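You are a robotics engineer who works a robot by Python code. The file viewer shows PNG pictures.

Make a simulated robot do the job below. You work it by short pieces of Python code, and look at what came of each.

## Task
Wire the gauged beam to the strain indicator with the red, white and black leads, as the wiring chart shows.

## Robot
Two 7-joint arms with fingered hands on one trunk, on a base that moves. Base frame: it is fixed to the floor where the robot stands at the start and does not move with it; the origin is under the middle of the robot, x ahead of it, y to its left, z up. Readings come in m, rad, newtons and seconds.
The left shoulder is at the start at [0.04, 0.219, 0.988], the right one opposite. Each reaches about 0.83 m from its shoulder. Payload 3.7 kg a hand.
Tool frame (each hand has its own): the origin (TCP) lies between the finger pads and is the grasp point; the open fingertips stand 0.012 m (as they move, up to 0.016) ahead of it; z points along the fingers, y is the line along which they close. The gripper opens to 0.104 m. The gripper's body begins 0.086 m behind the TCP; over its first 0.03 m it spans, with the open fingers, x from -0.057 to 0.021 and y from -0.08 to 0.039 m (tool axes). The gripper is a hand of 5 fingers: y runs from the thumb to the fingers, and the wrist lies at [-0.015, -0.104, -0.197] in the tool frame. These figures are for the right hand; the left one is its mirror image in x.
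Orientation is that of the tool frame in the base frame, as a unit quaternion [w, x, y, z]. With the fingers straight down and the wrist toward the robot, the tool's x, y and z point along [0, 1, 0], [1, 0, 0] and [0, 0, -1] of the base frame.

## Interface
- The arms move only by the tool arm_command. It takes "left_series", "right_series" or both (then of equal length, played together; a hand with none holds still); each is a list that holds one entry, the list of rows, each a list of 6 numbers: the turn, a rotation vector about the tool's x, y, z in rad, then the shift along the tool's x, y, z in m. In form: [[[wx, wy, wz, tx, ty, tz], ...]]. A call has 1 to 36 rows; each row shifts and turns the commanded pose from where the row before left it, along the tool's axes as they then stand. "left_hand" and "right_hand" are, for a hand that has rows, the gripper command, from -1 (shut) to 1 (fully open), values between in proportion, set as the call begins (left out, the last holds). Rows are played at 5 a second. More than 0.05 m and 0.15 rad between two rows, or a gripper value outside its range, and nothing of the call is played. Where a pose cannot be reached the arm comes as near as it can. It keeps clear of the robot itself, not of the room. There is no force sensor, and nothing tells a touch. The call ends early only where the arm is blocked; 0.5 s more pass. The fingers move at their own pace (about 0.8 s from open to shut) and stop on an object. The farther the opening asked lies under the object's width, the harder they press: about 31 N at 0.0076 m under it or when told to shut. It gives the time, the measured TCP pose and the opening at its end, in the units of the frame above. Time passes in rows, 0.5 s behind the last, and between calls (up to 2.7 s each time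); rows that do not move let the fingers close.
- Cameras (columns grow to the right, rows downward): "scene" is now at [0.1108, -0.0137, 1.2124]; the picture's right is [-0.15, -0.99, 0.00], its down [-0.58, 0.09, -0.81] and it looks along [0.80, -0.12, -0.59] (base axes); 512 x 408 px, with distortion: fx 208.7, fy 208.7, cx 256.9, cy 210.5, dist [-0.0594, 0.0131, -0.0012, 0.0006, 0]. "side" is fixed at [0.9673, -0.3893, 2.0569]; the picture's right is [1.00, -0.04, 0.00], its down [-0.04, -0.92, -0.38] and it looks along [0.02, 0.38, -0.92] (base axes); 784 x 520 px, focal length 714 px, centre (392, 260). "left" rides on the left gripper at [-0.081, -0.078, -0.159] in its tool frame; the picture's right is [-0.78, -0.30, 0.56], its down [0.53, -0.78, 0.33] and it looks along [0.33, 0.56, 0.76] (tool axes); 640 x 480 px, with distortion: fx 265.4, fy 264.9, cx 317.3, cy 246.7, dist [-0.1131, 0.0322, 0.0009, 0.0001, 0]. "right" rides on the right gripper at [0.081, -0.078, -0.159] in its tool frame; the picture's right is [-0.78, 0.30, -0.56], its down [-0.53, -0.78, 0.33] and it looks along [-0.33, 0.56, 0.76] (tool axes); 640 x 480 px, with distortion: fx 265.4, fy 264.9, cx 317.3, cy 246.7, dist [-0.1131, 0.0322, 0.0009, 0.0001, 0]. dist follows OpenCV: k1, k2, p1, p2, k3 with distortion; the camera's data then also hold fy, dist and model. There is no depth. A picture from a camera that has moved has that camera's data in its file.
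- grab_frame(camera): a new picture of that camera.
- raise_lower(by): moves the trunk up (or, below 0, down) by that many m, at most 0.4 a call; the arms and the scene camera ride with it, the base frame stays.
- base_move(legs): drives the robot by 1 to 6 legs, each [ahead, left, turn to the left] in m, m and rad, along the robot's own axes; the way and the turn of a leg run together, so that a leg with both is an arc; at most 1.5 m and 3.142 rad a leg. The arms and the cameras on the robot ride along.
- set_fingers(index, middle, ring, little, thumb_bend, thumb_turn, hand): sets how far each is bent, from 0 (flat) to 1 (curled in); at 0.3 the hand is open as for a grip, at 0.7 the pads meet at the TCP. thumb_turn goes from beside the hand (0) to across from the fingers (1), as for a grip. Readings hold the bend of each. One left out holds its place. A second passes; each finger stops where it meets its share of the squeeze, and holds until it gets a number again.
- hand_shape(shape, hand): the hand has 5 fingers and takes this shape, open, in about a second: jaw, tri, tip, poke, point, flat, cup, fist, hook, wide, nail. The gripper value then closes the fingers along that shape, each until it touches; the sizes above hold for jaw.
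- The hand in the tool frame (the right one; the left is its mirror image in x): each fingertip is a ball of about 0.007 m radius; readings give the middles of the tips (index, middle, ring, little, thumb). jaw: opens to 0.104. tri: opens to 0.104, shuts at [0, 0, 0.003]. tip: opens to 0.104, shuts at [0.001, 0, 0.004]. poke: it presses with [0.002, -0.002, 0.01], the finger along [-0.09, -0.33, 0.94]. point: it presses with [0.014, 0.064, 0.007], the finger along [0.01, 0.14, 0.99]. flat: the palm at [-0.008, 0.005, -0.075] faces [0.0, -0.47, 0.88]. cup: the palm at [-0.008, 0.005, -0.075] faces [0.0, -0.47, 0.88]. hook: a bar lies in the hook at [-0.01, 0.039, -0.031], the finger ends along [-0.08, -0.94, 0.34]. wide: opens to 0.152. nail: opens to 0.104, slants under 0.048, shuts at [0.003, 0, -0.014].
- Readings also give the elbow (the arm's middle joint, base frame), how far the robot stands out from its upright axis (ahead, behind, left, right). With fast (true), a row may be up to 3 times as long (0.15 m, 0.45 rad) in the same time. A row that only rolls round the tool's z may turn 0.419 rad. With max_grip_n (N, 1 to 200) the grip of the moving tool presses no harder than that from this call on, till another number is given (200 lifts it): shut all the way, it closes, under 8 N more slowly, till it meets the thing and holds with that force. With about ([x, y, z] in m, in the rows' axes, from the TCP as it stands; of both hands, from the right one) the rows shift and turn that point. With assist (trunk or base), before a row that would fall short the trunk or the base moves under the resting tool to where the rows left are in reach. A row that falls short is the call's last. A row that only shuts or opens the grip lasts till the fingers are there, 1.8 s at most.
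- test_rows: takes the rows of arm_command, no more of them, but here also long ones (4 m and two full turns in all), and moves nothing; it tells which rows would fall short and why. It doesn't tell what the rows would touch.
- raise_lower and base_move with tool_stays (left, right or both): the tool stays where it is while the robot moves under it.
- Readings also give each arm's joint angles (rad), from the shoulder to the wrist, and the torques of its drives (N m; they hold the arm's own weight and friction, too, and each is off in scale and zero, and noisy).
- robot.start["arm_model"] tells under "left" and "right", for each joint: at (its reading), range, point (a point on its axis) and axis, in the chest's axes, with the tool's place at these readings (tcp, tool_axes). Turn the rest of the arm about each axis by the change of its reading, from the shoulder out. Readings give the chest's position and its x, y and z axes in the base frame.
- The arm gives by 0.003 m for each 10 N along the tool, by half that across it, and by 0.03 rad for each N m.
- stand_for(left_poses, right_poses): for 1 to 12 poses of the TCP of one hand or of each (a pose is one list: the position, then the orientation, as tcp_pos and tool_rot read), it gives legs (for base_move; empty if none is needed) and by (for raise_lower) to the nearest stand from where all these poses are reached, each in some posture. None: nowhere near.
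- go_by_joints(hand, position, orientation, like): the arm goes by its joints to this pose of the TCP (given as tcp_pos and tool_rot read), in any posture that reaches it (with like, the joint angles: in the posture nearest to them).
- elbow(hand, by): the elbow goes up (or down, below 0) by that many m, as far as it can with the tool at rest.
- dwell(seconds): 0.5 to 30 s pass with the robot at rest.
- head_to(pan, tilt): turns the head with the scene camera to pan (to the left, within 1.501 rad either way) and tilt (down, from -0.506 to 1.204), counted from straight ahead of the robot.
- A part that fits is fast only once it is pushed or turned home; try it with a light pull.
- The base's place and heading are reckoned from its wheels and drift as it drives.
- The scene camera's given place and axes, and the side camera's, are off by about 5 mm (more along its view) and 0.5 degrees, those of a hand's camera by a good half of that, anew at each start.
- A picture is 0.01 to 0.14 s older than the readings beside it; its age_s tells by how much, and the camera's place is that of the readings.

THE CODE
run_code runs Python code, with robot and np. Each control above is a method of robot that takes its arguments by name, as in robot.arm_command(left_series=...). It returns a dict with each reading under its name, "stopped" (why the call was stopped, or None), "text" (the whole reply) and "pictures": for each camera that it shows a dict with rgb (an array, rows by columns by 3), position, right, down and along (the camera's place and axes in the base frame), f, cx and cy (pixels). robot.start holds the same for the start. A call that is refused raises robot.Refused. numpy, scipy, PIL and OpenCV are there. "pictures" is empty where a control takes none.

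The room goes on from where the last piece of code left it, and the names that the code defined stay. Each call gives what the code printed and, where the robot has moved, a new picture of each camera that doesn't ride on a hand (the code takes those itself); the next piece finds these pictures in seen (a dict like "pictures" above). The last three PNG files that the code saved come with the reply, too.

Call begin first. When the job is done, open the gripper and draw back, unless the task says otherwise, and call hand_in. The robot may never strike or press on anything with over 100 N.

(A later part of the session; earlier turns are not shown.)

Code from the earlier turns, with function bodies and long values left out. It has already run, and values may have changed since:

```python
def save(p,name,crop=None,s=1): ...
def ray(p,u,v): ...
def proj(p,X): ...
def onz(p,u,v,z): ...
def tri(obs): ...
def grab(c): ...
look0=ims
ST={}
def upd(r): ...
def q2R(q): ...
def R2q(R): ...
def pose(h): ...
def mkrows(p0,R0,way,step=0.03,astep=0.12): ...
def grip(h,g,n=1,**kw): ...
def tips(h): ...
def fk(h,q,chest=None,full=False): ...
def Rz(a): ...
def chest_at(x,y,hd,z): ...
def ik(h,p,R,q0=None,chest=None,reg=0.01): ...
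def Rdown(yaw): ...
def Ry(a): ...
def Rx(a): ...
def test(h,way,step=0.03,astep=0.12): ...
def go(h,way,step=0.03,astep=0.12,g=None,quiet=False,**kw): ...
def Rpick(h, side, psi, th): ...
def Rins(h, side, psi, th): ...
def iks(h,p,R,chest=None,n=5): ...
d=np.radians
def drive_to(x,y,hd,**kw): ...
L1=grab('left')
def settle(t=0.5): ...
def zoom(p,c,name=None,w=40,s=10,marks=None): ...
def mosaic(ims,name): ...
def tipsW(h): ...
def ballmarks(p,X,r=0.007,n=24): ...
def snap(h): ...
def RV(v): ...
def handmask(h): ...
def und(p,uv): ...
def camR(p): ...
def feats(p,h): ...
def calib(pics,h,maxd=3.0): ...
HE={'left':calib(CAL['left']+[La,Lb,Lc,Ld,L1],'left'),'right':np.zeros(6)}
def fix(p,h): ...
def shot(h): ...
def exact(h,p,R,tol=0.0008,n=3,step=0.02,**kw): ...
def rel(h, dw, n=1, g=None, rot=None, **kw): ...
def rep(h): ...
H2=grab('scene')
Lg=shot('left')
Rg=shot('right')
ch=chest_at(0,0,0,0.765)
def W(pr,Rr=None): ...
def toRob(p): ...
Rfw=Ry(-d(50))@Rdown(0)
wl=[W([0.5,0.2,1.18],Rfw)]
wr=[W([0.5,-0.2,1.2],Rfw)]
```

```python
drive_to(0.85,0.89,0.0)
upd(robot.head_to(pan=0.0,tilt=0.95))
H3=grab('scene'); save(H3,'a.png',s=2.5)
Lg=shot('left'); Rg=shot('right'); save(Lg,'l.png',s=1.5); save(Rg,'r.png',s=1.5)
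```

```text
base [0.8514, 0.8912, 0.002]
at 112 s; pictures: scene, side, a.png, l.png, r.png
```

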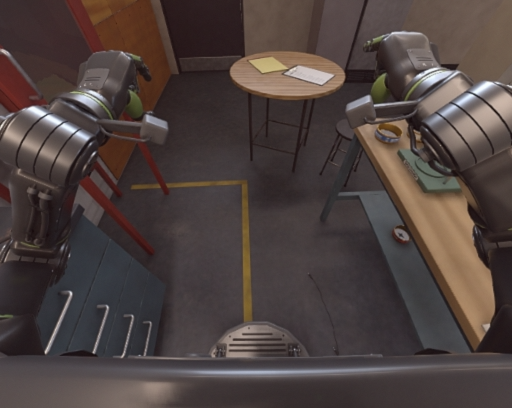

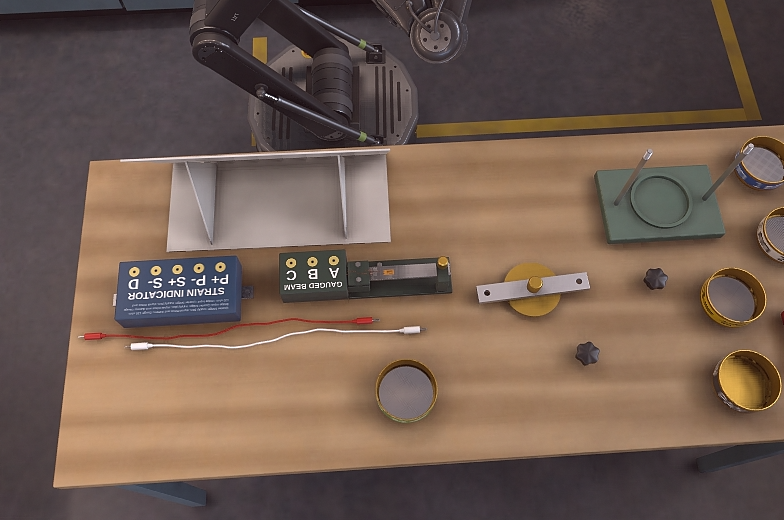

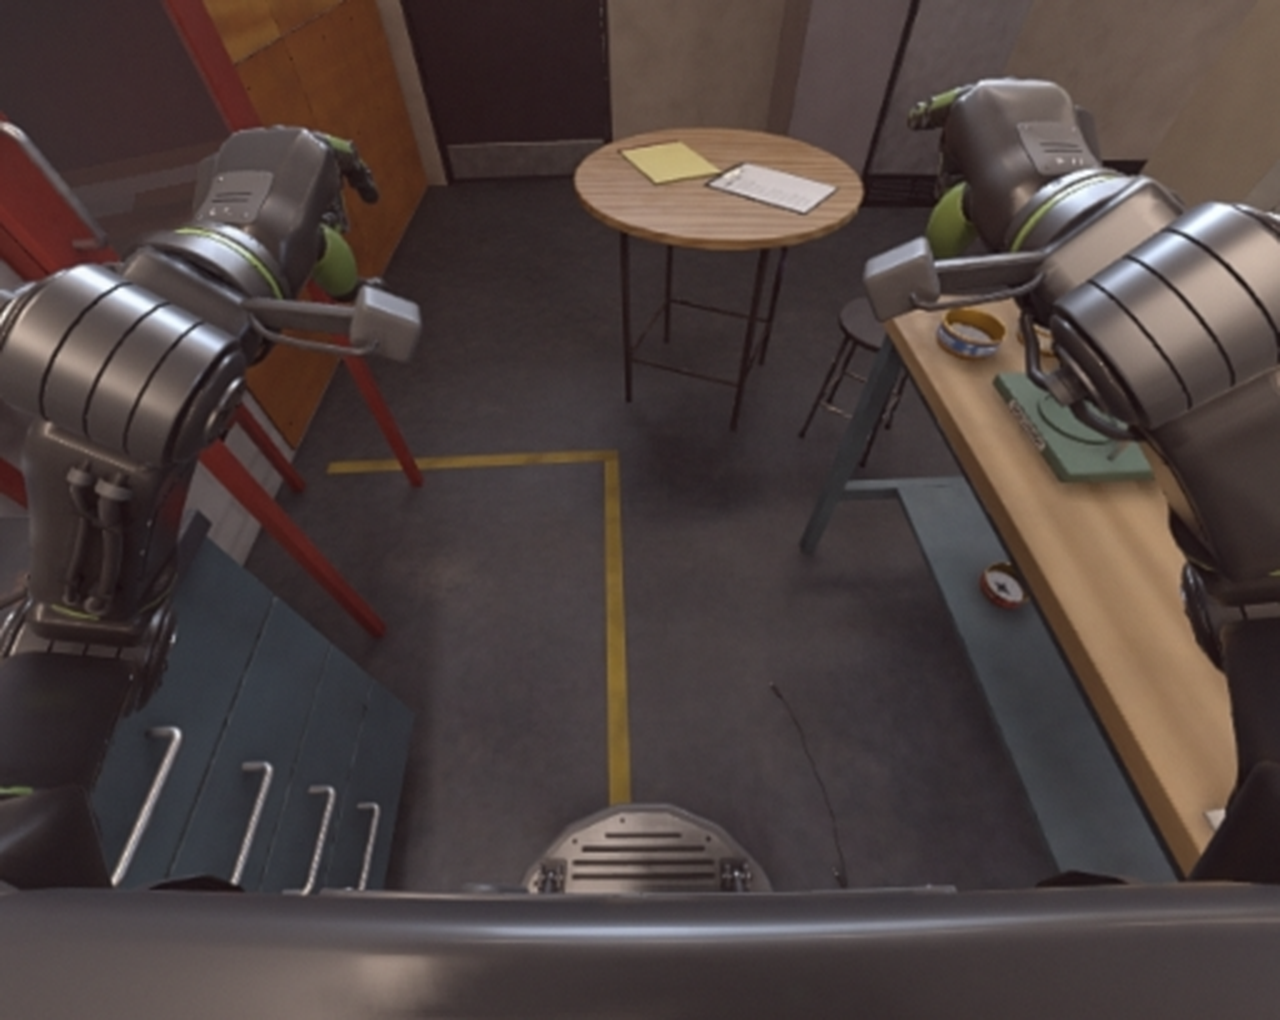

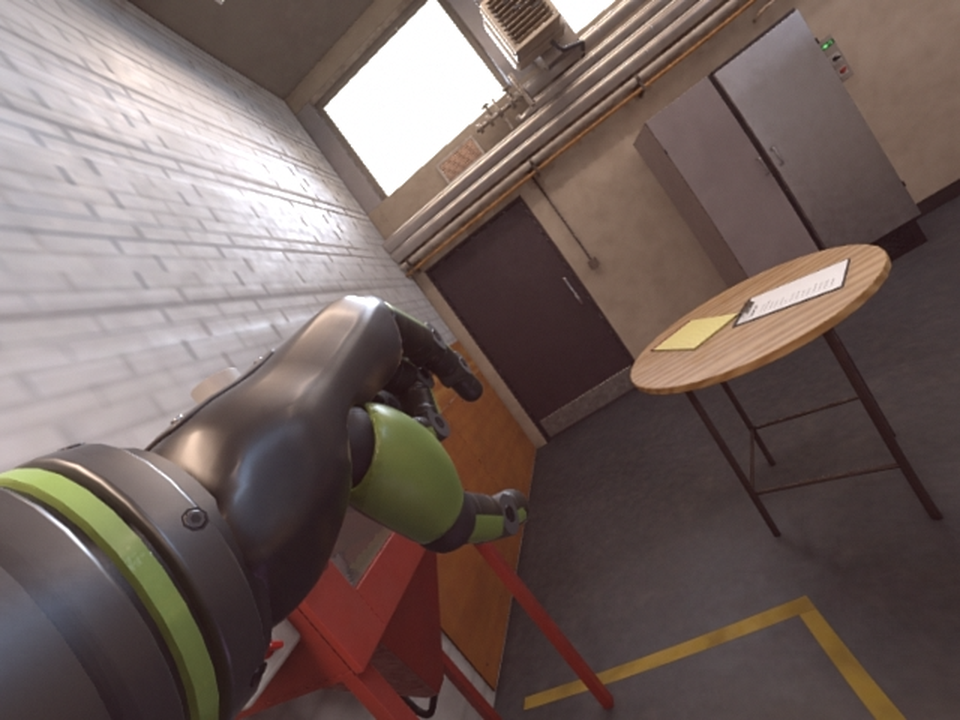

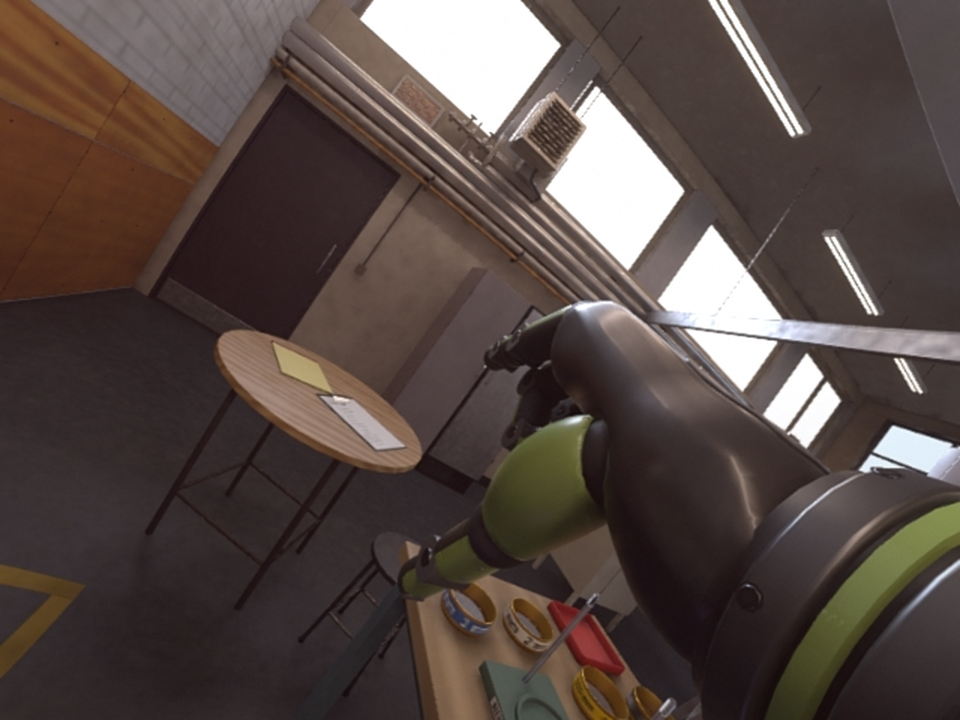

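```python
print('counter floor',onz(H3,415/2.5,715/2.5,0),'top',onz(H3,200/2.5,515/2.5,0.86),onz(H3,200/2.5,515/2.5,0.9))
print('lead',onz(H3,777/2.5,690/2.5,0.005),onz(H3,841/2.5,880/2.5,0.005))
ch=chest_at(0,0,0,0.765)
for yaw in (-90,):
  for p in ([0.125,-0.435,-0.006],[0.125,-0.435,0.1],[0.05,-0.435,-0.006]):
    print(p)
    for o in iks('right',p,Rdown(d(yaw)),ch,8): print('   ',o)
q,e=ik('right',*W([0.62,-0.17,1.05],Rfw),q0=np.array([0.9,0.2,-0.6,1.8,0.2,-1.0,0.8])); print(q.round(2),e,toRob(fk('right',q,None,True)[2][3]))
qR=q
q,e=ik('left',*W([0.62,0.12,1.05],Rfw),q0=np.array([0.9,0.1,-0.4,1.8,0.2,-1.0,0.8])); print(q.round(2),e,toRob(fk('left',q,None,True)[2][3]))
qL=q
```

```text
counter floor [1.3212 1.4814 0.    ] top [1.3266 1.447  0.86  ] [1.2967 1.403  0.9   ]
lead [1.3886 0.5369 0.005 ] [0.9591 0.4539 0.005 ]
[0.125, -0.435, -0.006]
    (0.02, [0.22, 0.5, -1.87, 0.67, -2.84, 0.79, -0.05], [0.1, -0.35, 0.48])
    (0.19, [0.3, 0.46, -2.16, 0.67, -2.68, 0.76, 0.08], [0.12, -0.35, 0.48])
    (0.29, [0.25, -0.11, 1.96, 0.67, -0.61, 0.14, 0.18], [0.11, -0.2, 0.46])
    (0.02, [0.22, 0.5, -1.87, 0.67, -2.84, 0.79, -0.05], [0.1, -0.35, 0.48])
    (0.45, [-0.17, 0.05, 0.46, 0.67, 2.03, 0.52, -1.01], [0.0, -0.24, 0.45])
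[0.125, -0.435, 0.1]
    (0.02, [0.52, 0.84, -2.16, 1.43, -2.84, 1.12, 0.14], [0.14, -0.44, 0.57])
    (0.37, [-0.3, 0.8, -0.84, 1.43, -0.1, -1.18, 2.63], [-0.02, -0.44, 0.54])
    (0.06, [0.07, 0.91, -1.44, 1.43, 0.09, -1.18, 2.94], [0.06, -0.46, 0.56])
    (0.17, [-0.36, -0.23, 0.72, 1.43, -0.67, -0.67, 1.3], [-0.06, -0.16, 0.47])
    (0.33, [-0.47, -0.07, 0.47, 1.43, -0.63, -0.79, 1.54], [-0.09, -0.21, 0.47])
    (0.11, [0.6, -0.29, 2.31, 1.43, 0.49, -0.39, -1.21], [0.2, -0.14, 0.5])
    (0.63, [-0.52, 0.53, -0.3, 1.43, -0.32, -1.11, 2.26], [-0.08, -0.37, 0.52])
    (0.02, [0.52, 0.84, -2.16, 1.43, -2.84, 1.12, 0.14], [0.14, -0.44, 0.57])
[0.05, -0.435, -0.006]
    (0.02, [0.18, 0.49, -2.15, 0.72, -2.84, 0.8, 0.26], [0.08, -0.35, 0.48])
    (0.41, [-0.3, 0.0, 0.58, 0.72, -1.28, -0.4, 2.23], [-0.04, -0.23, 0.46])
    (0.41, [-0.3, 0.0, 0.58, 0.72, -1.28, -0.4, 2.23], [-0.04, -0.23, 0.46])
    (0.27, [0.13, -0.13, 1.96, 0.72, -1.32, 0.18, 0.96], [0.07, -0.2, 0.45])
    (0.49, [-0.36, 0.26, -0.15, 0.72, -0.8, -0.64, 2.51], [-0.05, -0.3, 0.47])
    (0.02, [0.18, 0.49, -2.15, 0.72, -2.84, 0.8, 0.26], [0.08, -0.35, 0.48])
    (0.47, [-0.33, 0.06, 0.39, 0.72, 1.99, 0.47, -0.85], [-0.05, -0.25, 0.46])
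    (0.27, [-0.14, -0.13, 1.18, 0.72, 1.28, 0.17, -0.91], [0.0, -0.2, 0.45])
[ 0.6   0.48 -0.53  1.99 -0.19 -1.01  0.78] 8.75380073027573e-05 [ 0.2198 -0.3546  0.941 ]
[ 0.6   0.28 -0.54  1.96 -0.31 -1.05  0.71] 0.00010281130646249246 [0.2314 0.2989 0.9229]
at 112 s; pictures: none, as the robot has not moved
```

```python
go('left',[W([0.64,0.10,1.05],Rfw)])
upd(robot.elbow(hand='left',by=-0.1)); print(toRob(ST['left_elbow']),ST['stands out'])
```

```text
left at [1.4919 0.9927 1.048 ] err [ 0.0006  0.0015 -0.002 ] 0.004 q [0.74, 0.347, -0.714, 1.859, -0.323, -1.084, 0.897] elbow [1.1074, 1.2068, 0.9542]
[0.2267 0.2299 0.9103] [0.673, 0.341, 0.292, 0.511]
at 116 s; pictures: scene, side
```

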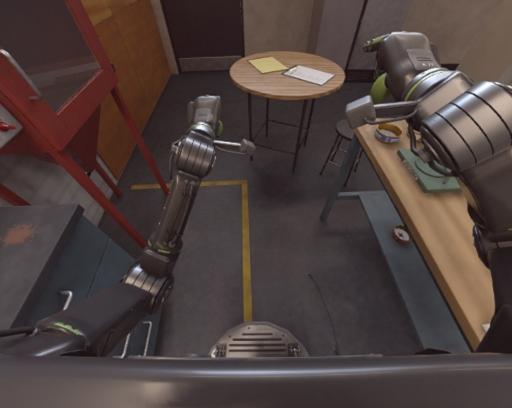

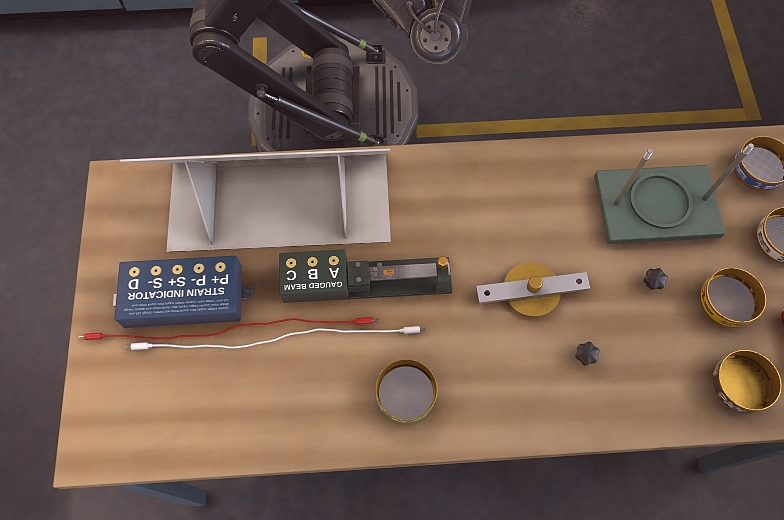

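```python
drive_to(0.82,1.0,0.0)
p,R=W([0.62,-0.24,1.05],Rfw)
go('right',[(p,R)])
q,e=ik('right',p,R,q0=np.array([0.6,0.3,-0.5,1.9,0.0,-1.0,0.8])); print(q)
try:
    r=upd(robot.go_by_joints(hand='right',position=p.tolist(),orientation=R2q(R),like=q.tolist()))
    print(ST['right_joint angles'],toRob(ST['right_elbow']),toRob(ST['right_tcp_pos']))
except robot.Refused as ex: print('refused',ex)
```

```text
base [0.8219, 0.9978, -0.0]
right at [1.3438 0.7922 1.1729] err [-0.0981  0.0344  0.1229] 0.009 q [1.881, 1.107, -1.677, 2.365, -2.852, 1.251, -1.611] elbow [1.0136, 0.5077, 1.2133]
[ 0.5388  0.604  -0.3752  1.9738 -0.0121 -0.8785  0.7049]
[1.023, 0.991, -1.115, 1.983, -0.133, -0.92, 1.407] [ 0.2046 -0.4737  1.0759] [ 0.6196 -0.2405  1.0508]
at 124 s; pictures: scene, side
```

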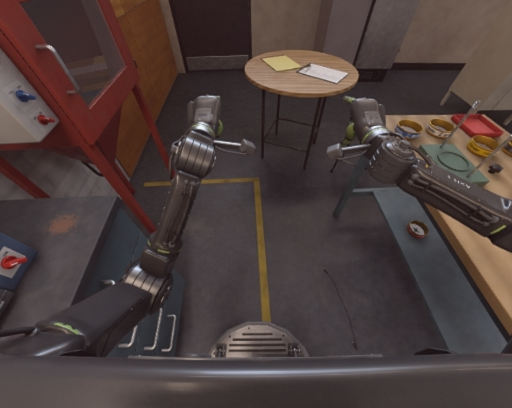

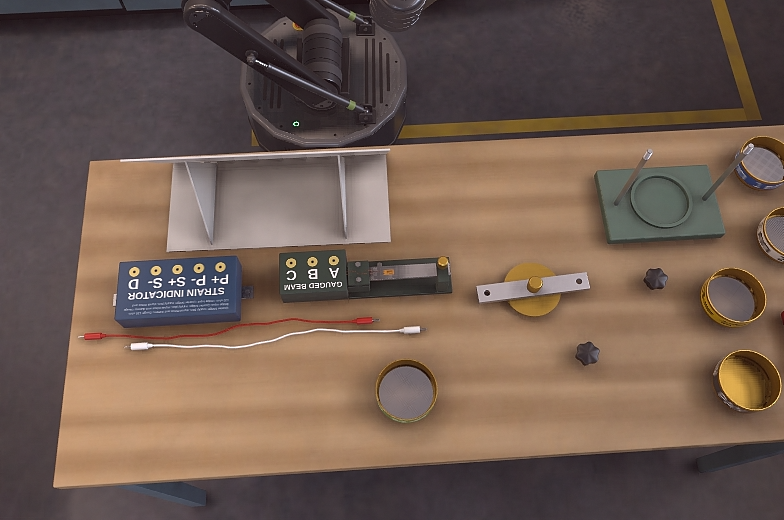

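```python
way=[W([0.5,-0.3,0.8],Ry(-d(20))@Rdown(d(-15))),W([0.36,-0.37,0.6],Rdown(d(-50))),W([0.16,-0.43,0.5],Rdown(d(-88)))]
test('right',way)
for w in way:
    go('right',[w]); print(toRob(ST['right_elbow']),ST['stands out'])
Rg=shot('right'); save(Rg,'r.png',s=1.5)
```

```text
every row is in reach
right fingertips at the last pose, as now bent (base frame): [[0.986, 0.51, 0.496], [0.975, 0.571, 0.545], [0.959, 0.574, 0.553], [0.947, 0.574, 0.56], [0.982, 0.627, 0.496]]
right at [1.3237 0.6985 0.7984] err [ 0.0017  0.0008 -0.0016] 0.006 q [0.668, 1.089, -1.244, 1.963, -0.054, -1.009, 1.665] elbow [0.967, 0.5049, 1.0442]
[ 0.145  -0.4928  1.0442] [0.673, 0.341, 0.294, 0.565]
right at [1.182  0.6277 0.5997] err [ 0.      0.     -0.0003] 0.01 q [0.37, 0.949, -1.278, 1.639, 0.061, -1.162, 2.077] elbow [0.9393, 0.5342, 0.9822]
[ 0.1173 -0.4635  0.9822] [0.673, 0.341, 0.294, 0.54]
right at [0.9826 0.5686 0.5014] err [0.0006 0.0009 0.0014] 0.008 q [-0.01, 0.871, -1.211, 1.414, 0.061, -1.192, 2.749] elbow [0.8673, 0.5507, 0.9516]
[ 0.0453 -0.447   0.9516] [0.672, 0.342, 0.294, 0.523]
at 132 s; pictures: scene, side, r.png
```

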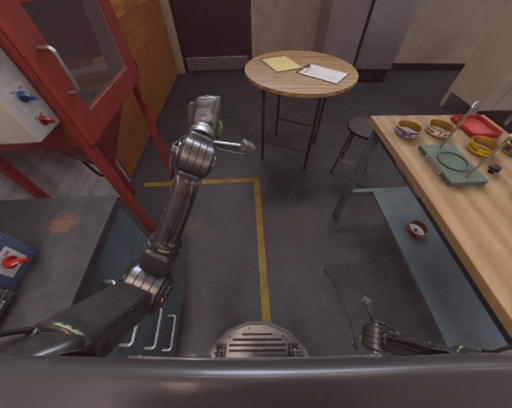

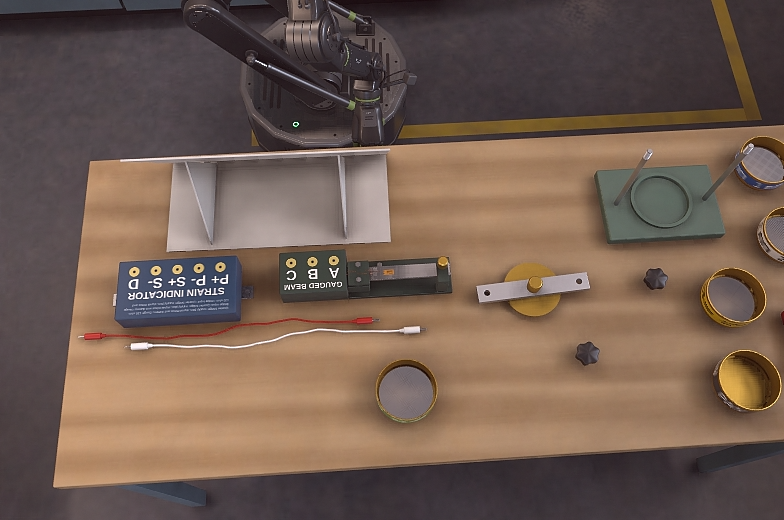

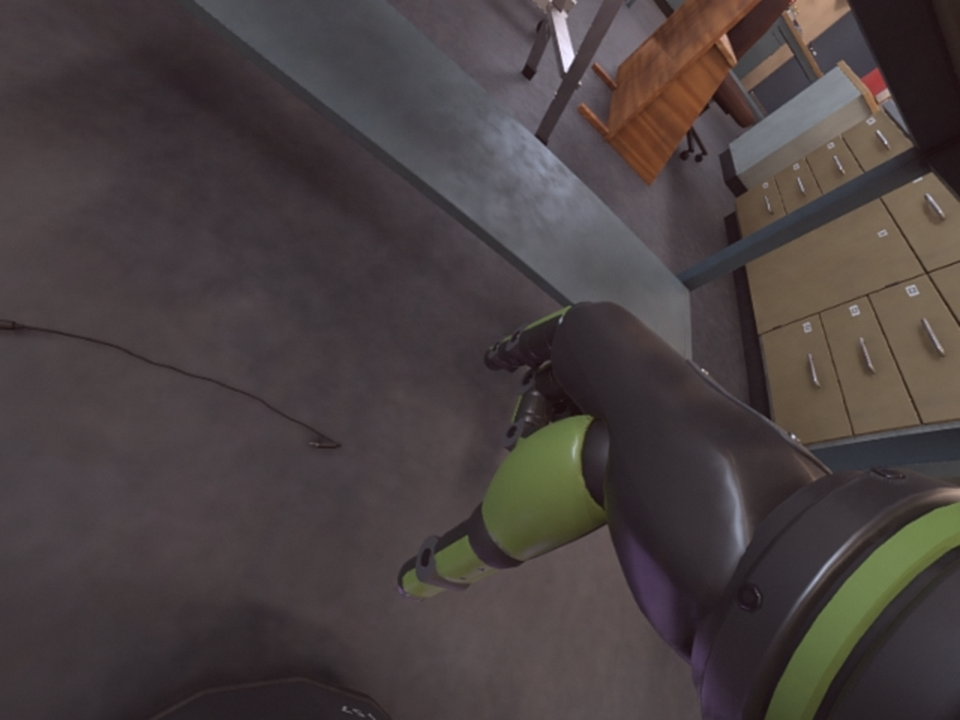

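```python
go('right',[W([0.17,-0.43,0.52],Rdown(d(-65)))])
drive_to(1.22,0.96,0.0)
upd(robot.raise_lower(by=-0.2)); print(ST['chest position'],ST['stands out'],ST['right_elbow'])
upd(robot.raise_lower(by=-0.19)); print(ST['chest position'],ST['stands out'],ST['right_elbow'],ST['right_tcp_pos'],ST['trunk travel left (down, up)'])
Rg=shot('right'); save(Rg,'r.png',s=1.5)
```

```text
right at [0.9916 0.5678 0.5201] err [-0.0004  0.0001  0.0001] 0.005 q [-0.007, 0.977, -1.328, 1.515, -0.194, -1.098, 2.655] elbow [0.866, 0.5297, 0.9746]
base [1.2135, 0.9571, -0.0]
[1.2141, 0.9581, 0.9689] [0.672, 0.435, 0.294, 0.541] [1.2573, 0.49, 0.772]
[1.214, 0.959, 0.7782] [0.671, 0.477, 0.295, 0.541] [1.2565, 0.49, 0.586] [1.3847, 0.5286, 0.13] [-0.014, 0.458]
at 142 s; pictures: scene, side, r.png
```

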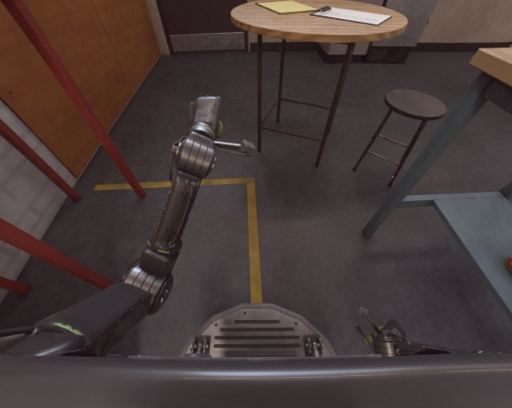

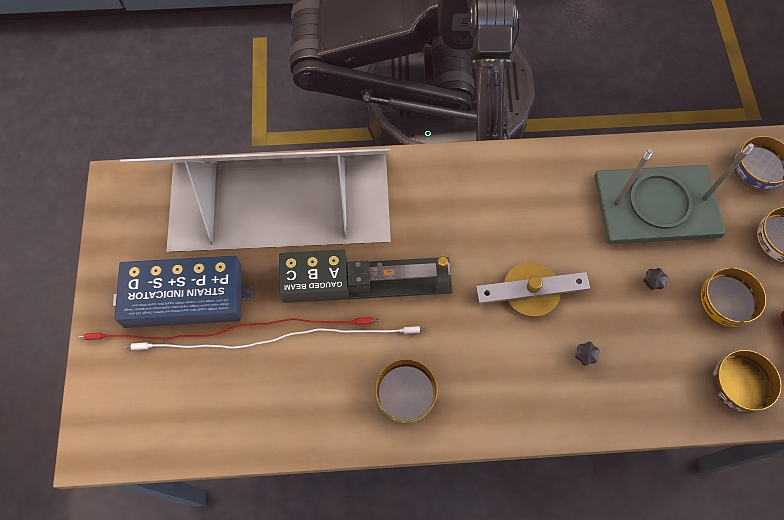

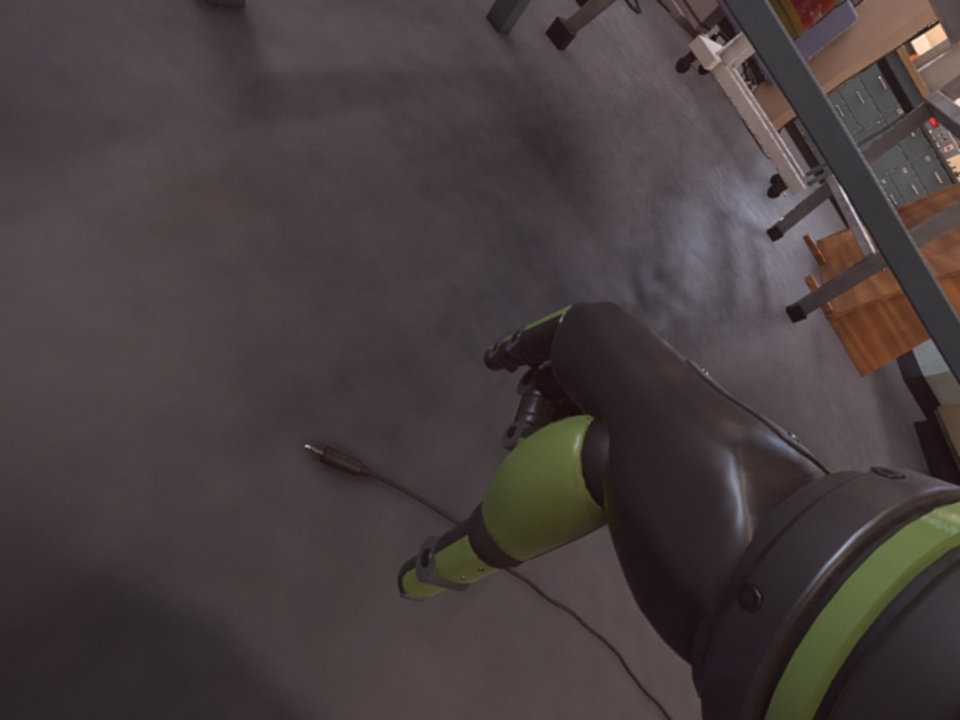

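```python
upd(robot.hand_shape(shape='nail',hand='right'))
grip('right',-0.45); print(ST['right_grip_width'],tips('right')[[0,4]])
t0=onz(Rg,305/1.5,446/1.5,0.005); b0=onz(Rg,362/1.5,468/1.5,0.005); a=t0-b0; psi=np.arctan2(a[1],a[0]); print(t0,b0,np.degrees(psi))
Rp=Rpick('right','i',psi,0)
an=a/np.linalg.norm(a)
go('right',[(b0-0.04*an+[0,0,0.04],Rp)]); settle(); Ra=shot('right')
go('right',[(b0+0.012*an+[0,0,0.02],Rp)]); settle(); Rb=shot('right')
T=tipsW('right')
def enh(p,gain=2.0):
    q=dict(p); q['rgb']=np.clip(np.asarray(p['rgb']).astype(float)*gain,0,255).astype(np.uint8); return q
mosaic([zoom(enh(Ra),proj(Ra,(t0+b0)/2),w=50,s=7),zoom(enh(Rb),proj(Rb,(t0+b0)/2)+[15,0],w=50,s=7,marks=np.vstack([ballmarks(Rb,T[0]),ballmarks(Rb,T[4])]))],'a.png')
```

```text
0.0291 [[ 0.0019  0.0225 -0.0133]
 [ 0.0027 -0.0217 -0.0151]]
[1.4316 0.5573 0.005 ] [1.3952 0.5346 0.005 ] 31.89380755842822
right at [1.3612 0.5133 0.0458] err [-0.     -0.0002  0.0008] 0.004 q [-0.021, 0.744, -1.372, 1.009, -0.414, -0.819, 2.779] elbow [1.2519, 0.5403, 0.5287]
right at [1.4057 0.5406 0.0238] err [ 0.0003 -0.0004 -0.0012] 0.007 q [0.058, 0.613, -1.346, 0.852, -0.374, -0.773, 2.693] elbow [1.2761, 0.5742, 0.5055]
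at 149 s; pictures: scene, side, a.png
```

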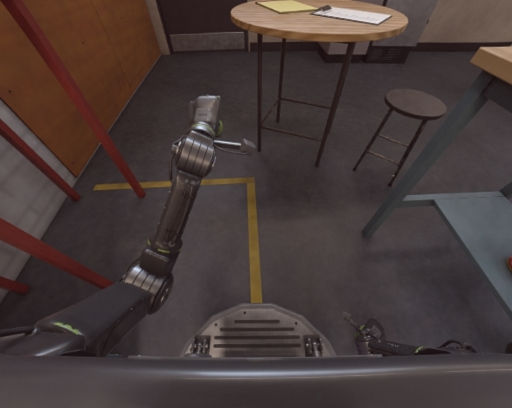

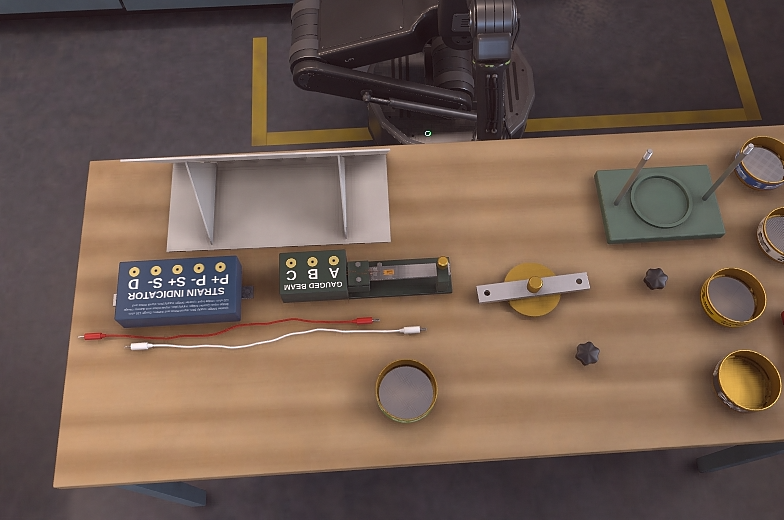

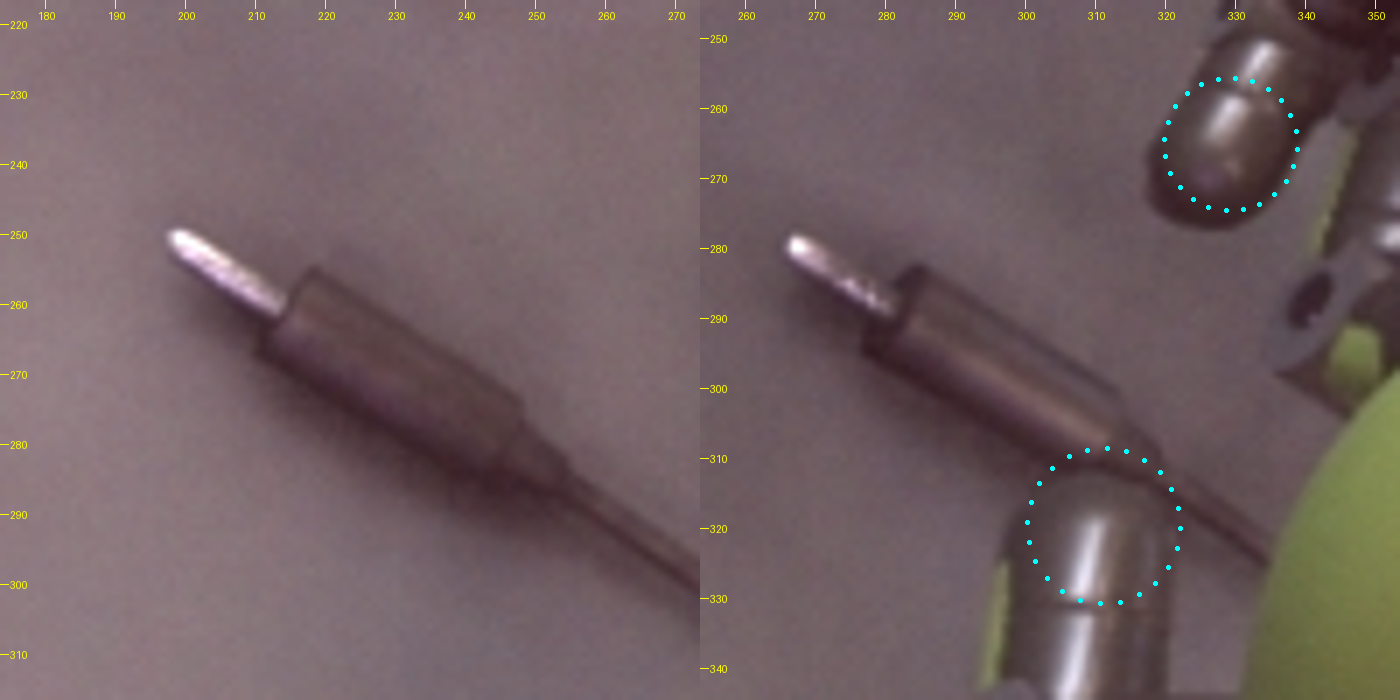

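```python
HE['right']=np.array([0.0014,-0.0017,0,0,0,0])
Ra_,Rb_=fix(Ra,'right'),fix(Rb,'right')
print(tri([(Ra_,197.7,249.5),(Rb_,266,278.5)]),tri([(Ra_,214,261),(Rb_,281,288.5)]))
t0=onz(Rb_,266,278.5,0.005); f0=onz(Rb_,281,288.5,0.005); b0=onz(Ra_,244,279.5,0.005);ta=onz(Ra_,197.7,249.5,0.005);print(t0,f0,b0,ta)
a=ta-b0; psi=np.arctan2(a[1],a[0]); print(np.degrees(psi),np.linalg.norm(a)); an=a/np.linalg.norm(a)
G=f0-0.014*an
Rp=Rpick('right','i',psi,0)
NAIL=np.array([0.0028,0,-0.0143])
grip('right',-0.55)
exact('right',np.array([G[0],G[1],0.015])-Rp@NAIL,Rp); rep('right')
for i in range(4):
    rel('right',[0,0,-0.002]); rep('right')
R2=shot('right'); zoom(enh(R2),(310,290),'a.png',w=50,s=8,marks=proj(R2,np.array([t0,f0,G])))
```

```text
(array([1.4343, 0.5559, 0.0093]), [0.0003, 0.0003]) (array([1.4219, 0.5486, 0.0075]), [0.0005, 0.0005])
[1.4345 0.5535 0.005 ] [1.422  0.5467 0.005 ] [1.3985 0.5343 0.005 ] [1.4351 0.5547 0.005 ]
29.142835819791372 0.04199326665058442
right exact [1.4072 0.5386 0.    ] err [-0.0002  0.0001 -0.0007] ang [-0.002  0.001 -0.003] 2
[1.4072 0.5386 0.    ] idx [1.4178 0.5228 0.0149] thb [1.3995 0.5564 0.0152] w 0.0234 tq [3.4, 4.81, 0.33, -0.17, -0.12, -0.99, -0.03]
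[ 1.4086  0.5412 -0.0025] idx [1.4193 0.5254 0.0124] thb [1.4008 0.559  0.0127] w 0.0234 tq [3.46, 5.15, -0.09, -0.53, -0.06, -1.01, 0.02]
[ 1.4071  0.538  -0.0047] idx [1.4177 0.5222 0.0102] thb [1.3994 0.5558 0.0105] w 0.0234 tq [3.41, 4.41, -0.27, -0.51, -0.11, -0.94, -0.02]
[ 1.408   0.5381 -0.006 ] idx [1.4185 0.5223 0.009 ] thb [1.4001 0.5558 0.0091] w 0.0234 tq [2.8, 4.07, 0.06, -0.8, -0.07, -0.95, -0.09]
[ 1.4068  0.539  -0.0063] idx [1.4173 0.5232 0.0087] thb [1.3981 0.557  0.0081] w 0.0238 tq [3.06, 4.4, -0.21, -0.82, 0.0, -0.63, -0.16]
at 153 s; pictures: scene, side, a.png
```

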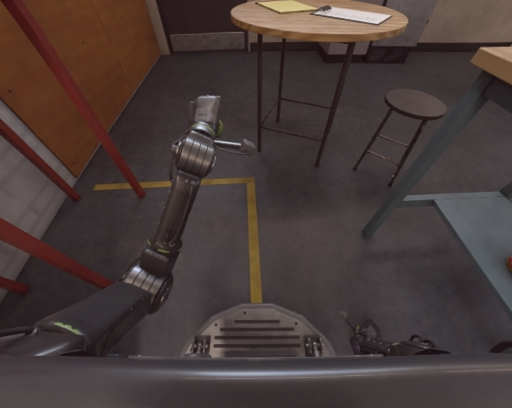

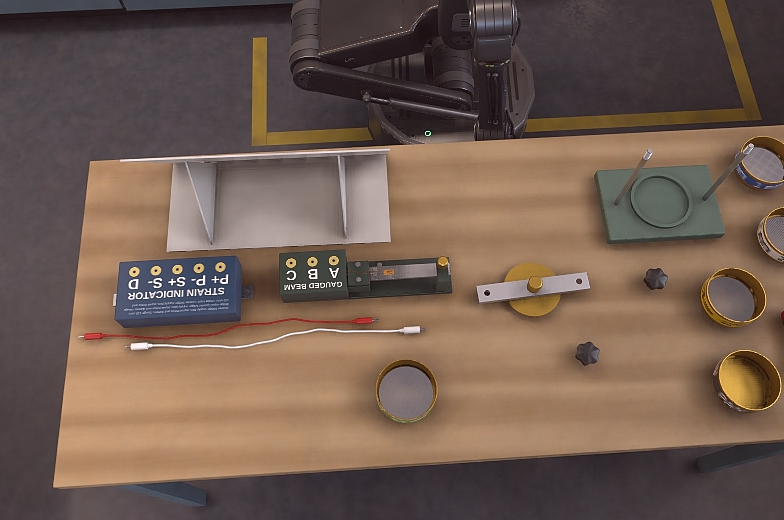

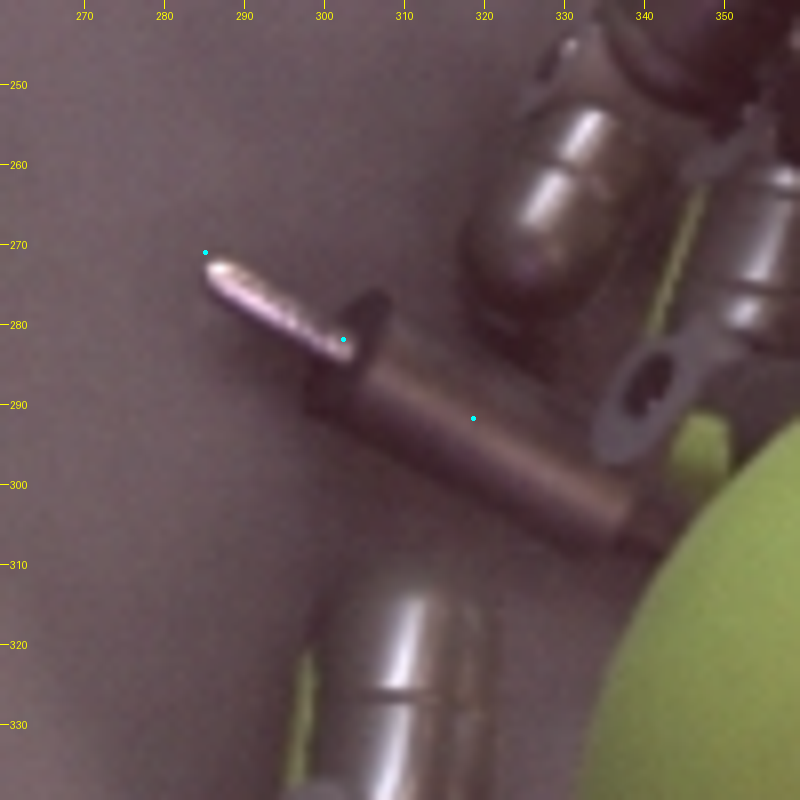

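```python
grip('right',-1,n=1,max_grip_n=5); rep('right'); print(tips('right')[[0,4]])
A=[shot('right')]
rel('right',[0,0,0.032],n=4); rep('right'); print(tips('right')[[0,4]])
A.append(shot('right'))
settle(8); rep('right'); print(tips('right')[[0,4]])
A.append(shot('right'))
mosaic([zoom(enh(p),(315,292),w=40,s=6) for p in A],'a.png')
```

```text
[ 1.4081  0.5375 -0.0083] idx [1.4167 0.527  0.0052] thb [1.4027 0.5504 0.0066] w 0.0146 tq [1.86, 2.48, -0.23, -0.6, -0.04, -0.1, -0.07]
[[ 0.0025  0.0134 -0.0134]
 [ 0.0016 -0.0138 -0.015 ]]
[1.4076 0.541  0.0241] idx [1.4144 0.5354 0.0376] thb [1.4029 0.5527 0.0396] w 0.007 tq [2.53, 5.59, 0.51, 0.21, -0.11, -1.09, -0.14]
[[ 0.0033  0.0083 -0.0135]
 [ 0.0017 -0.0124 -0.0155]]
[1.4075 0.5409 0.0239] idx [1.4143 0.5352 0.0374] thb [1.4028 0.5525 0.0394] w 0.007 tq [3.33, 5.29, 0.38, 0.01, -0.18, -0.94, -0.02]
[[ 0.0033  0.0083 -0.0135]
 [ 0.0017 -0.0124 -0.0155]]
at 164 s; pictures: scene, side, a.png
```

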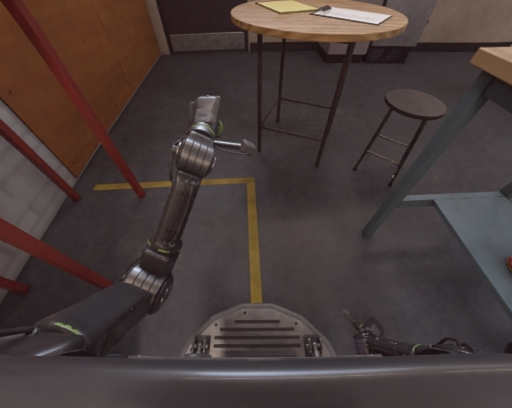

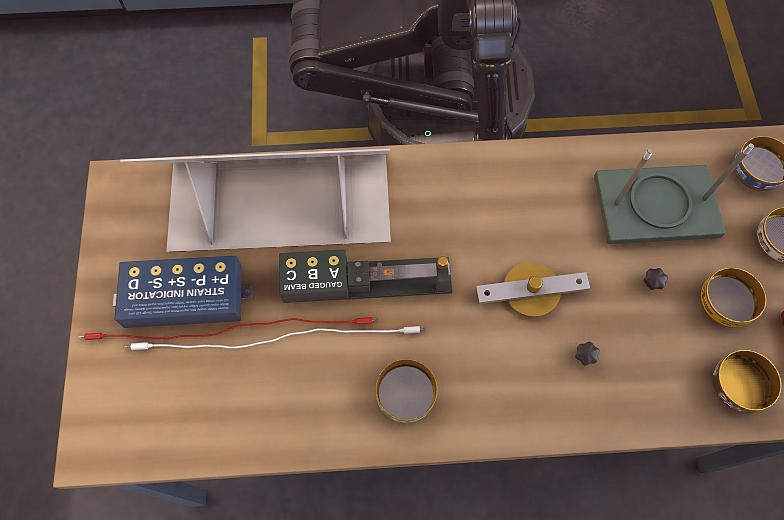

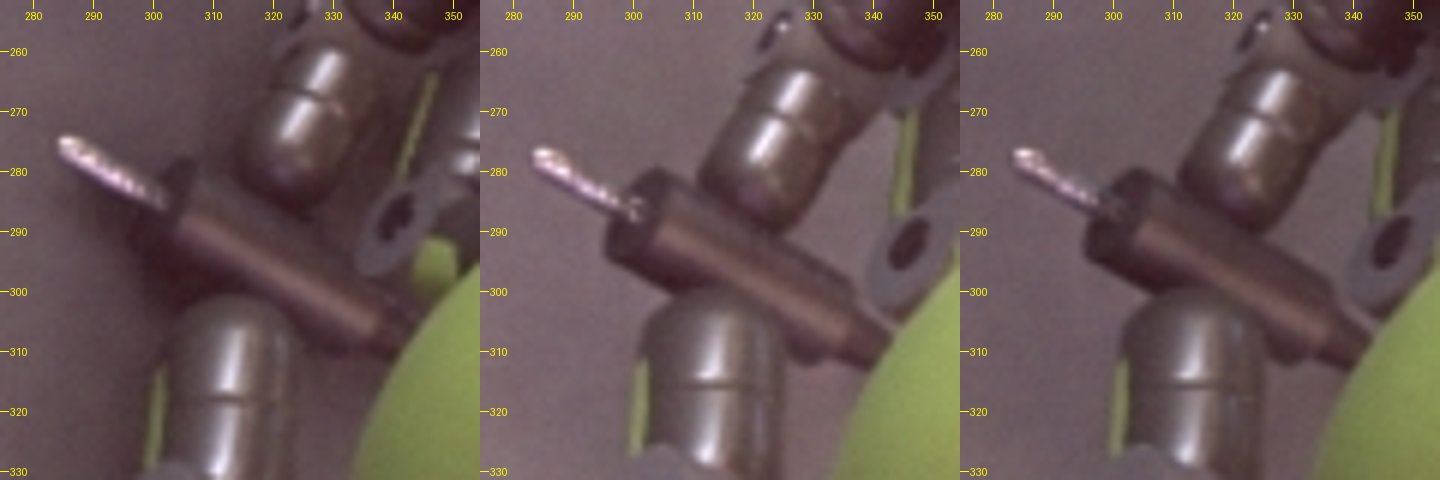

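```python
A=[]
rel('right',[-0.02,0.0,0.08],n=10); rep('right'); A.append(shot('right'))
drive_to(1.17,1.04,0.0); rep('right'); print(ST['right_elbow'])
upd(robot.raise_lower(by=0.2)); rep('right'); A.append(shot('right'))
if ST['right_grip_width']>0.004:
    upd(robot.raise_lower(by=0.22)); rep('right'); A.append(shot('right'))
mosaic([zoom(enh(p,1.6),(315,292),w=40,s=6) for p in A],'a.png'); save(A[-1],'r.png',s=1.5)
```

```text
[1.3869 0.5396 0.1024] idx [1.3937 0.5339 0.1159] thb [1.3823 0.5513 0.1179] w 0.007 tq [1.45, 7.14, 0.49, 1.11, -0.27, -1.02, -0.06]
base [1.1708, 1.0437, 0.002]
[1.3442 0.6236 0.1039] idx [1.3511 0.6179 0.1174] thb [1.3396 0.6352 0.1194] w 0.007 tq [1.84, 7.44, 0.55, 0.91, -0.18, -1.02, -0.09]
[1.2103, 0.5902, 0.5614]
[1.3446 0.6242 0.3036] idx [1.3515 0.6185 0.3171] thb [1.3401 0.6358 0.3192] w 0.007 tq [1.4, 7.49, 0.62, 0.92, -0.18, -1.07, -0.05]
[1.3451 0.6241 0.5232] idx [1.352  0.6184 0.5367] thb [1.3406 0.6357 0.5388] w 0.007 tq [2.1, 7.31, 0.9, 1.22, -0.21, -1.09, -0.08]
at 175 s; pictures: scene, side, a.png, r.png
```

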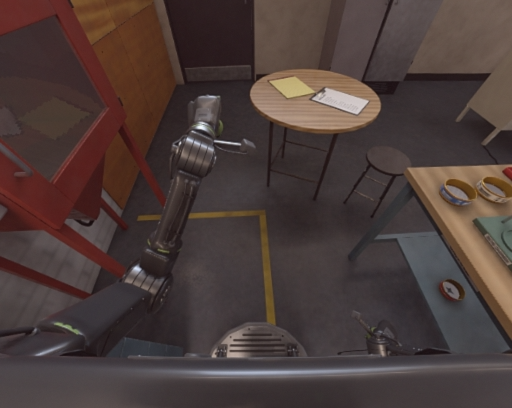

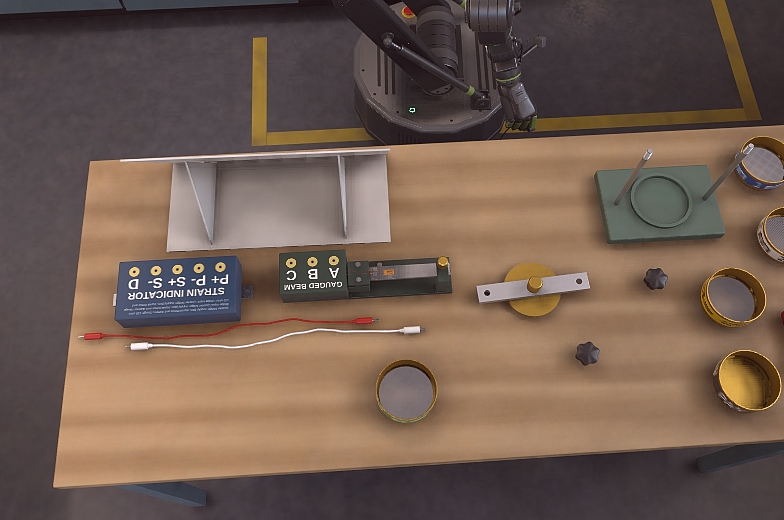

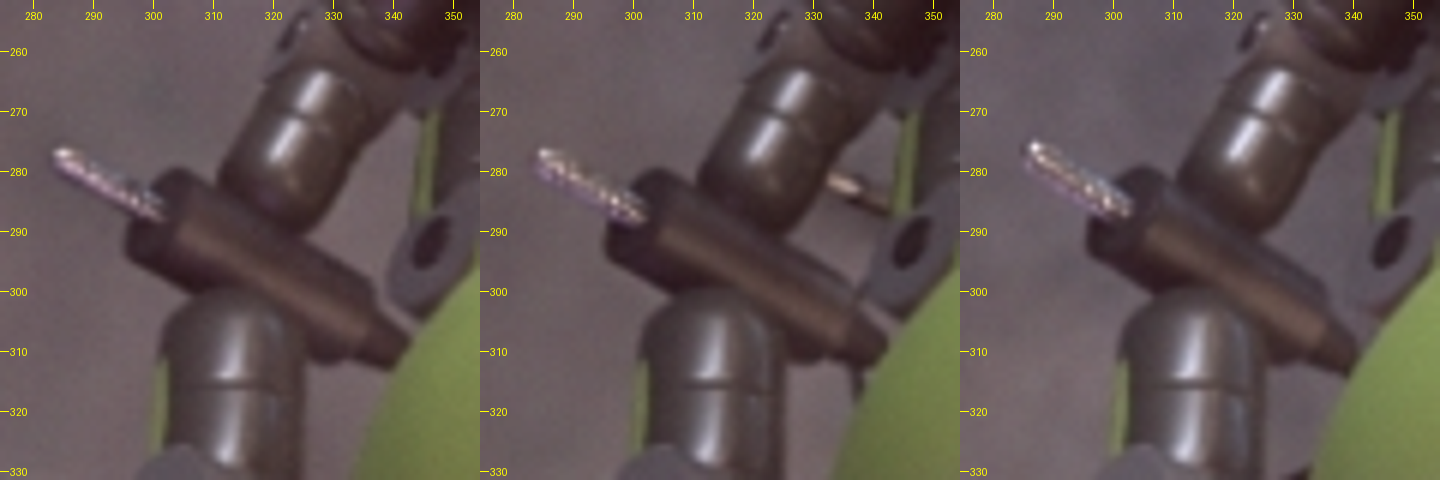

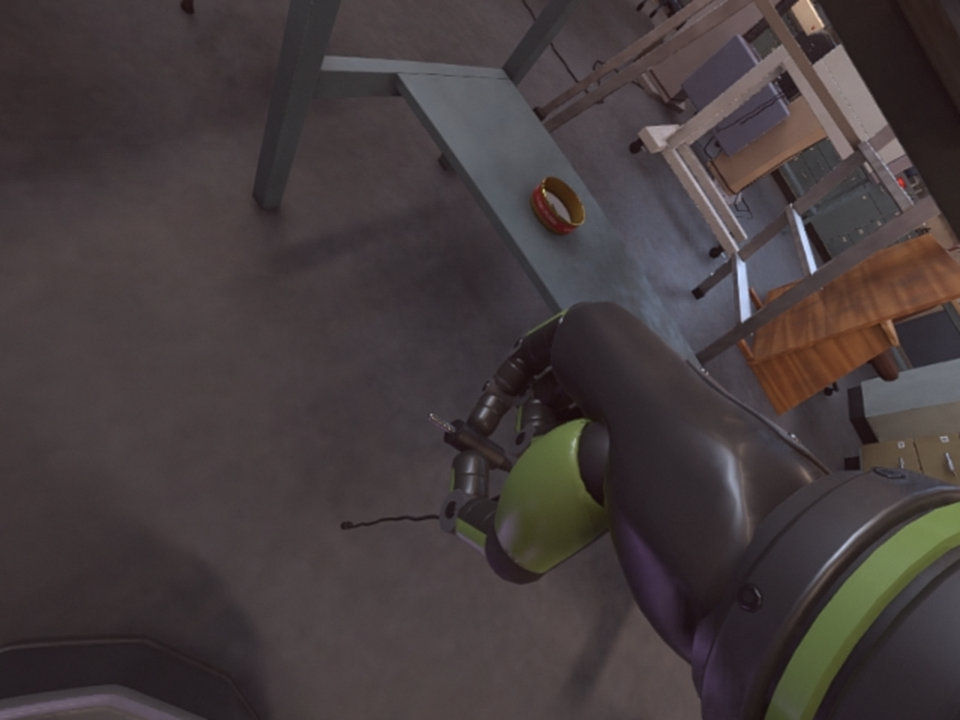

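```python
def plane(p,a,b):
    o,w1=ray(p,*a);o,w2=ray(p,*b);n=np.cross(w1,w2);n/=np.linalg.norm(n);return n,n@o
P=[plane(look0[2],(376/1.5,(1042-612)/1.5),(297/1.5,(830-612)/1.5)),plane(H2,(957/2.5,190/2.5),(992/2.5,5/2.5)),plane(L1,(620/1.5,128/1.5),(503/1.5,2/1.5))]
for z in (0,0.3,0.6,0.9,1.2,1.5):
    A_=np.array([n[:2] for n,c in P]);b_=np.array([c-n[2]*z for n,c in P]); print(z,np.linalg.lstsq(A_,b_,rcond=None)[:2])
go('left',[W([0.47,0.2,1.25],Ry(-d(25))@Rdown(0))]); print(ST['stands out'],ST['right_grip_width'])
```

```text
0 (array([ 0.8653, -0.8033]), array([0.0001]))
0.3 (array([ 0.9527, -0.7684]), array([0.]))
0.6 (array([ 1.0401, -0.7335]), array([0.0001]))
0.9 (array([ 1.1275, -0.6985]), array([0.0003]))
1.2 (array([ 1.2149, -0.6636]), array([0.0006]))
1.5 (array([ 1.3023, -0.6287]), array([0.0011]))
left at [1.6399 1.2459 1.2493] err [-0.0004  0.0011 -0.0007] 0.004 q [1.344, 0.648, -0.478, 2.206, 0.775, -2.014, 0.803] elbow [1.4656, 1.4479, 1.1569]
[0.511, 0.319, 0.477, 0.524] 0.007
at 181 s; pictures: scene, side
```

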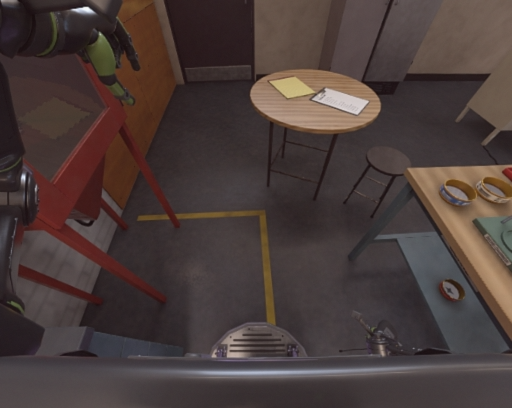

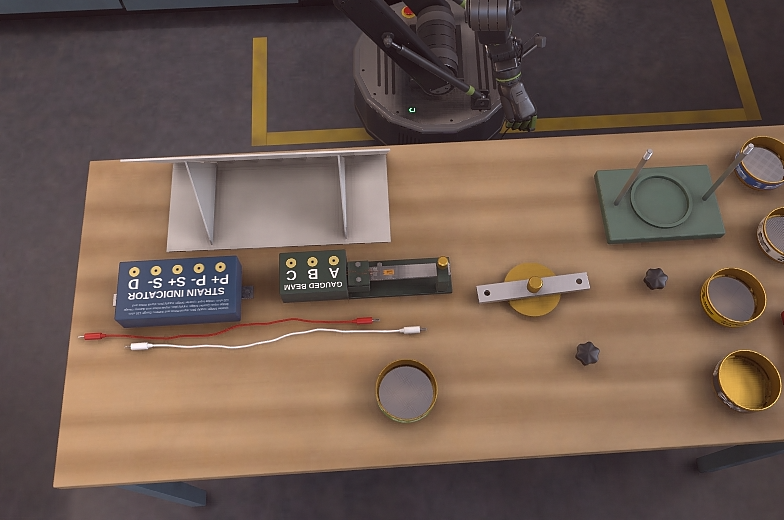

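```python
for u,v in [(485,191),(585,184),(303,195),(413,192)]: print(onz(look0[0],u/1.5,v/1.5,0.87))
drive_to(1.17,0.93,0.0); print(ST['right_grip_width'],ST['right_tcp_pos'],ST['right_elbow'],ST['left_elbow'])
rel('right',[0.02,0,0.08],n=8); print(ST['right_grip_width'],ST['right_tcp_pos'],ST['right_elbow'],ST['stands out'])
```

```text
[0.6968 1.5919 0.87  ]
[1.3281 1.7252 0.87  ]
[-0.167  1.617  0.87 ]
[0.3454 1.6033 0.87  ]
base [1.1666, 0.9295, 0.009]
0.007 [1.3439, 0.5075, 0.5236] [1.2106, 0.4767, 0.9814] [1.4655, 1.3297, 1.1552]
0.007 [1.3662, 0.5093, 0.6036] [1.2138, 0.4365, 1.0344] [0.512, 0.319, 0.477, 0.564]
at 187 s; pictures: scene, side
```

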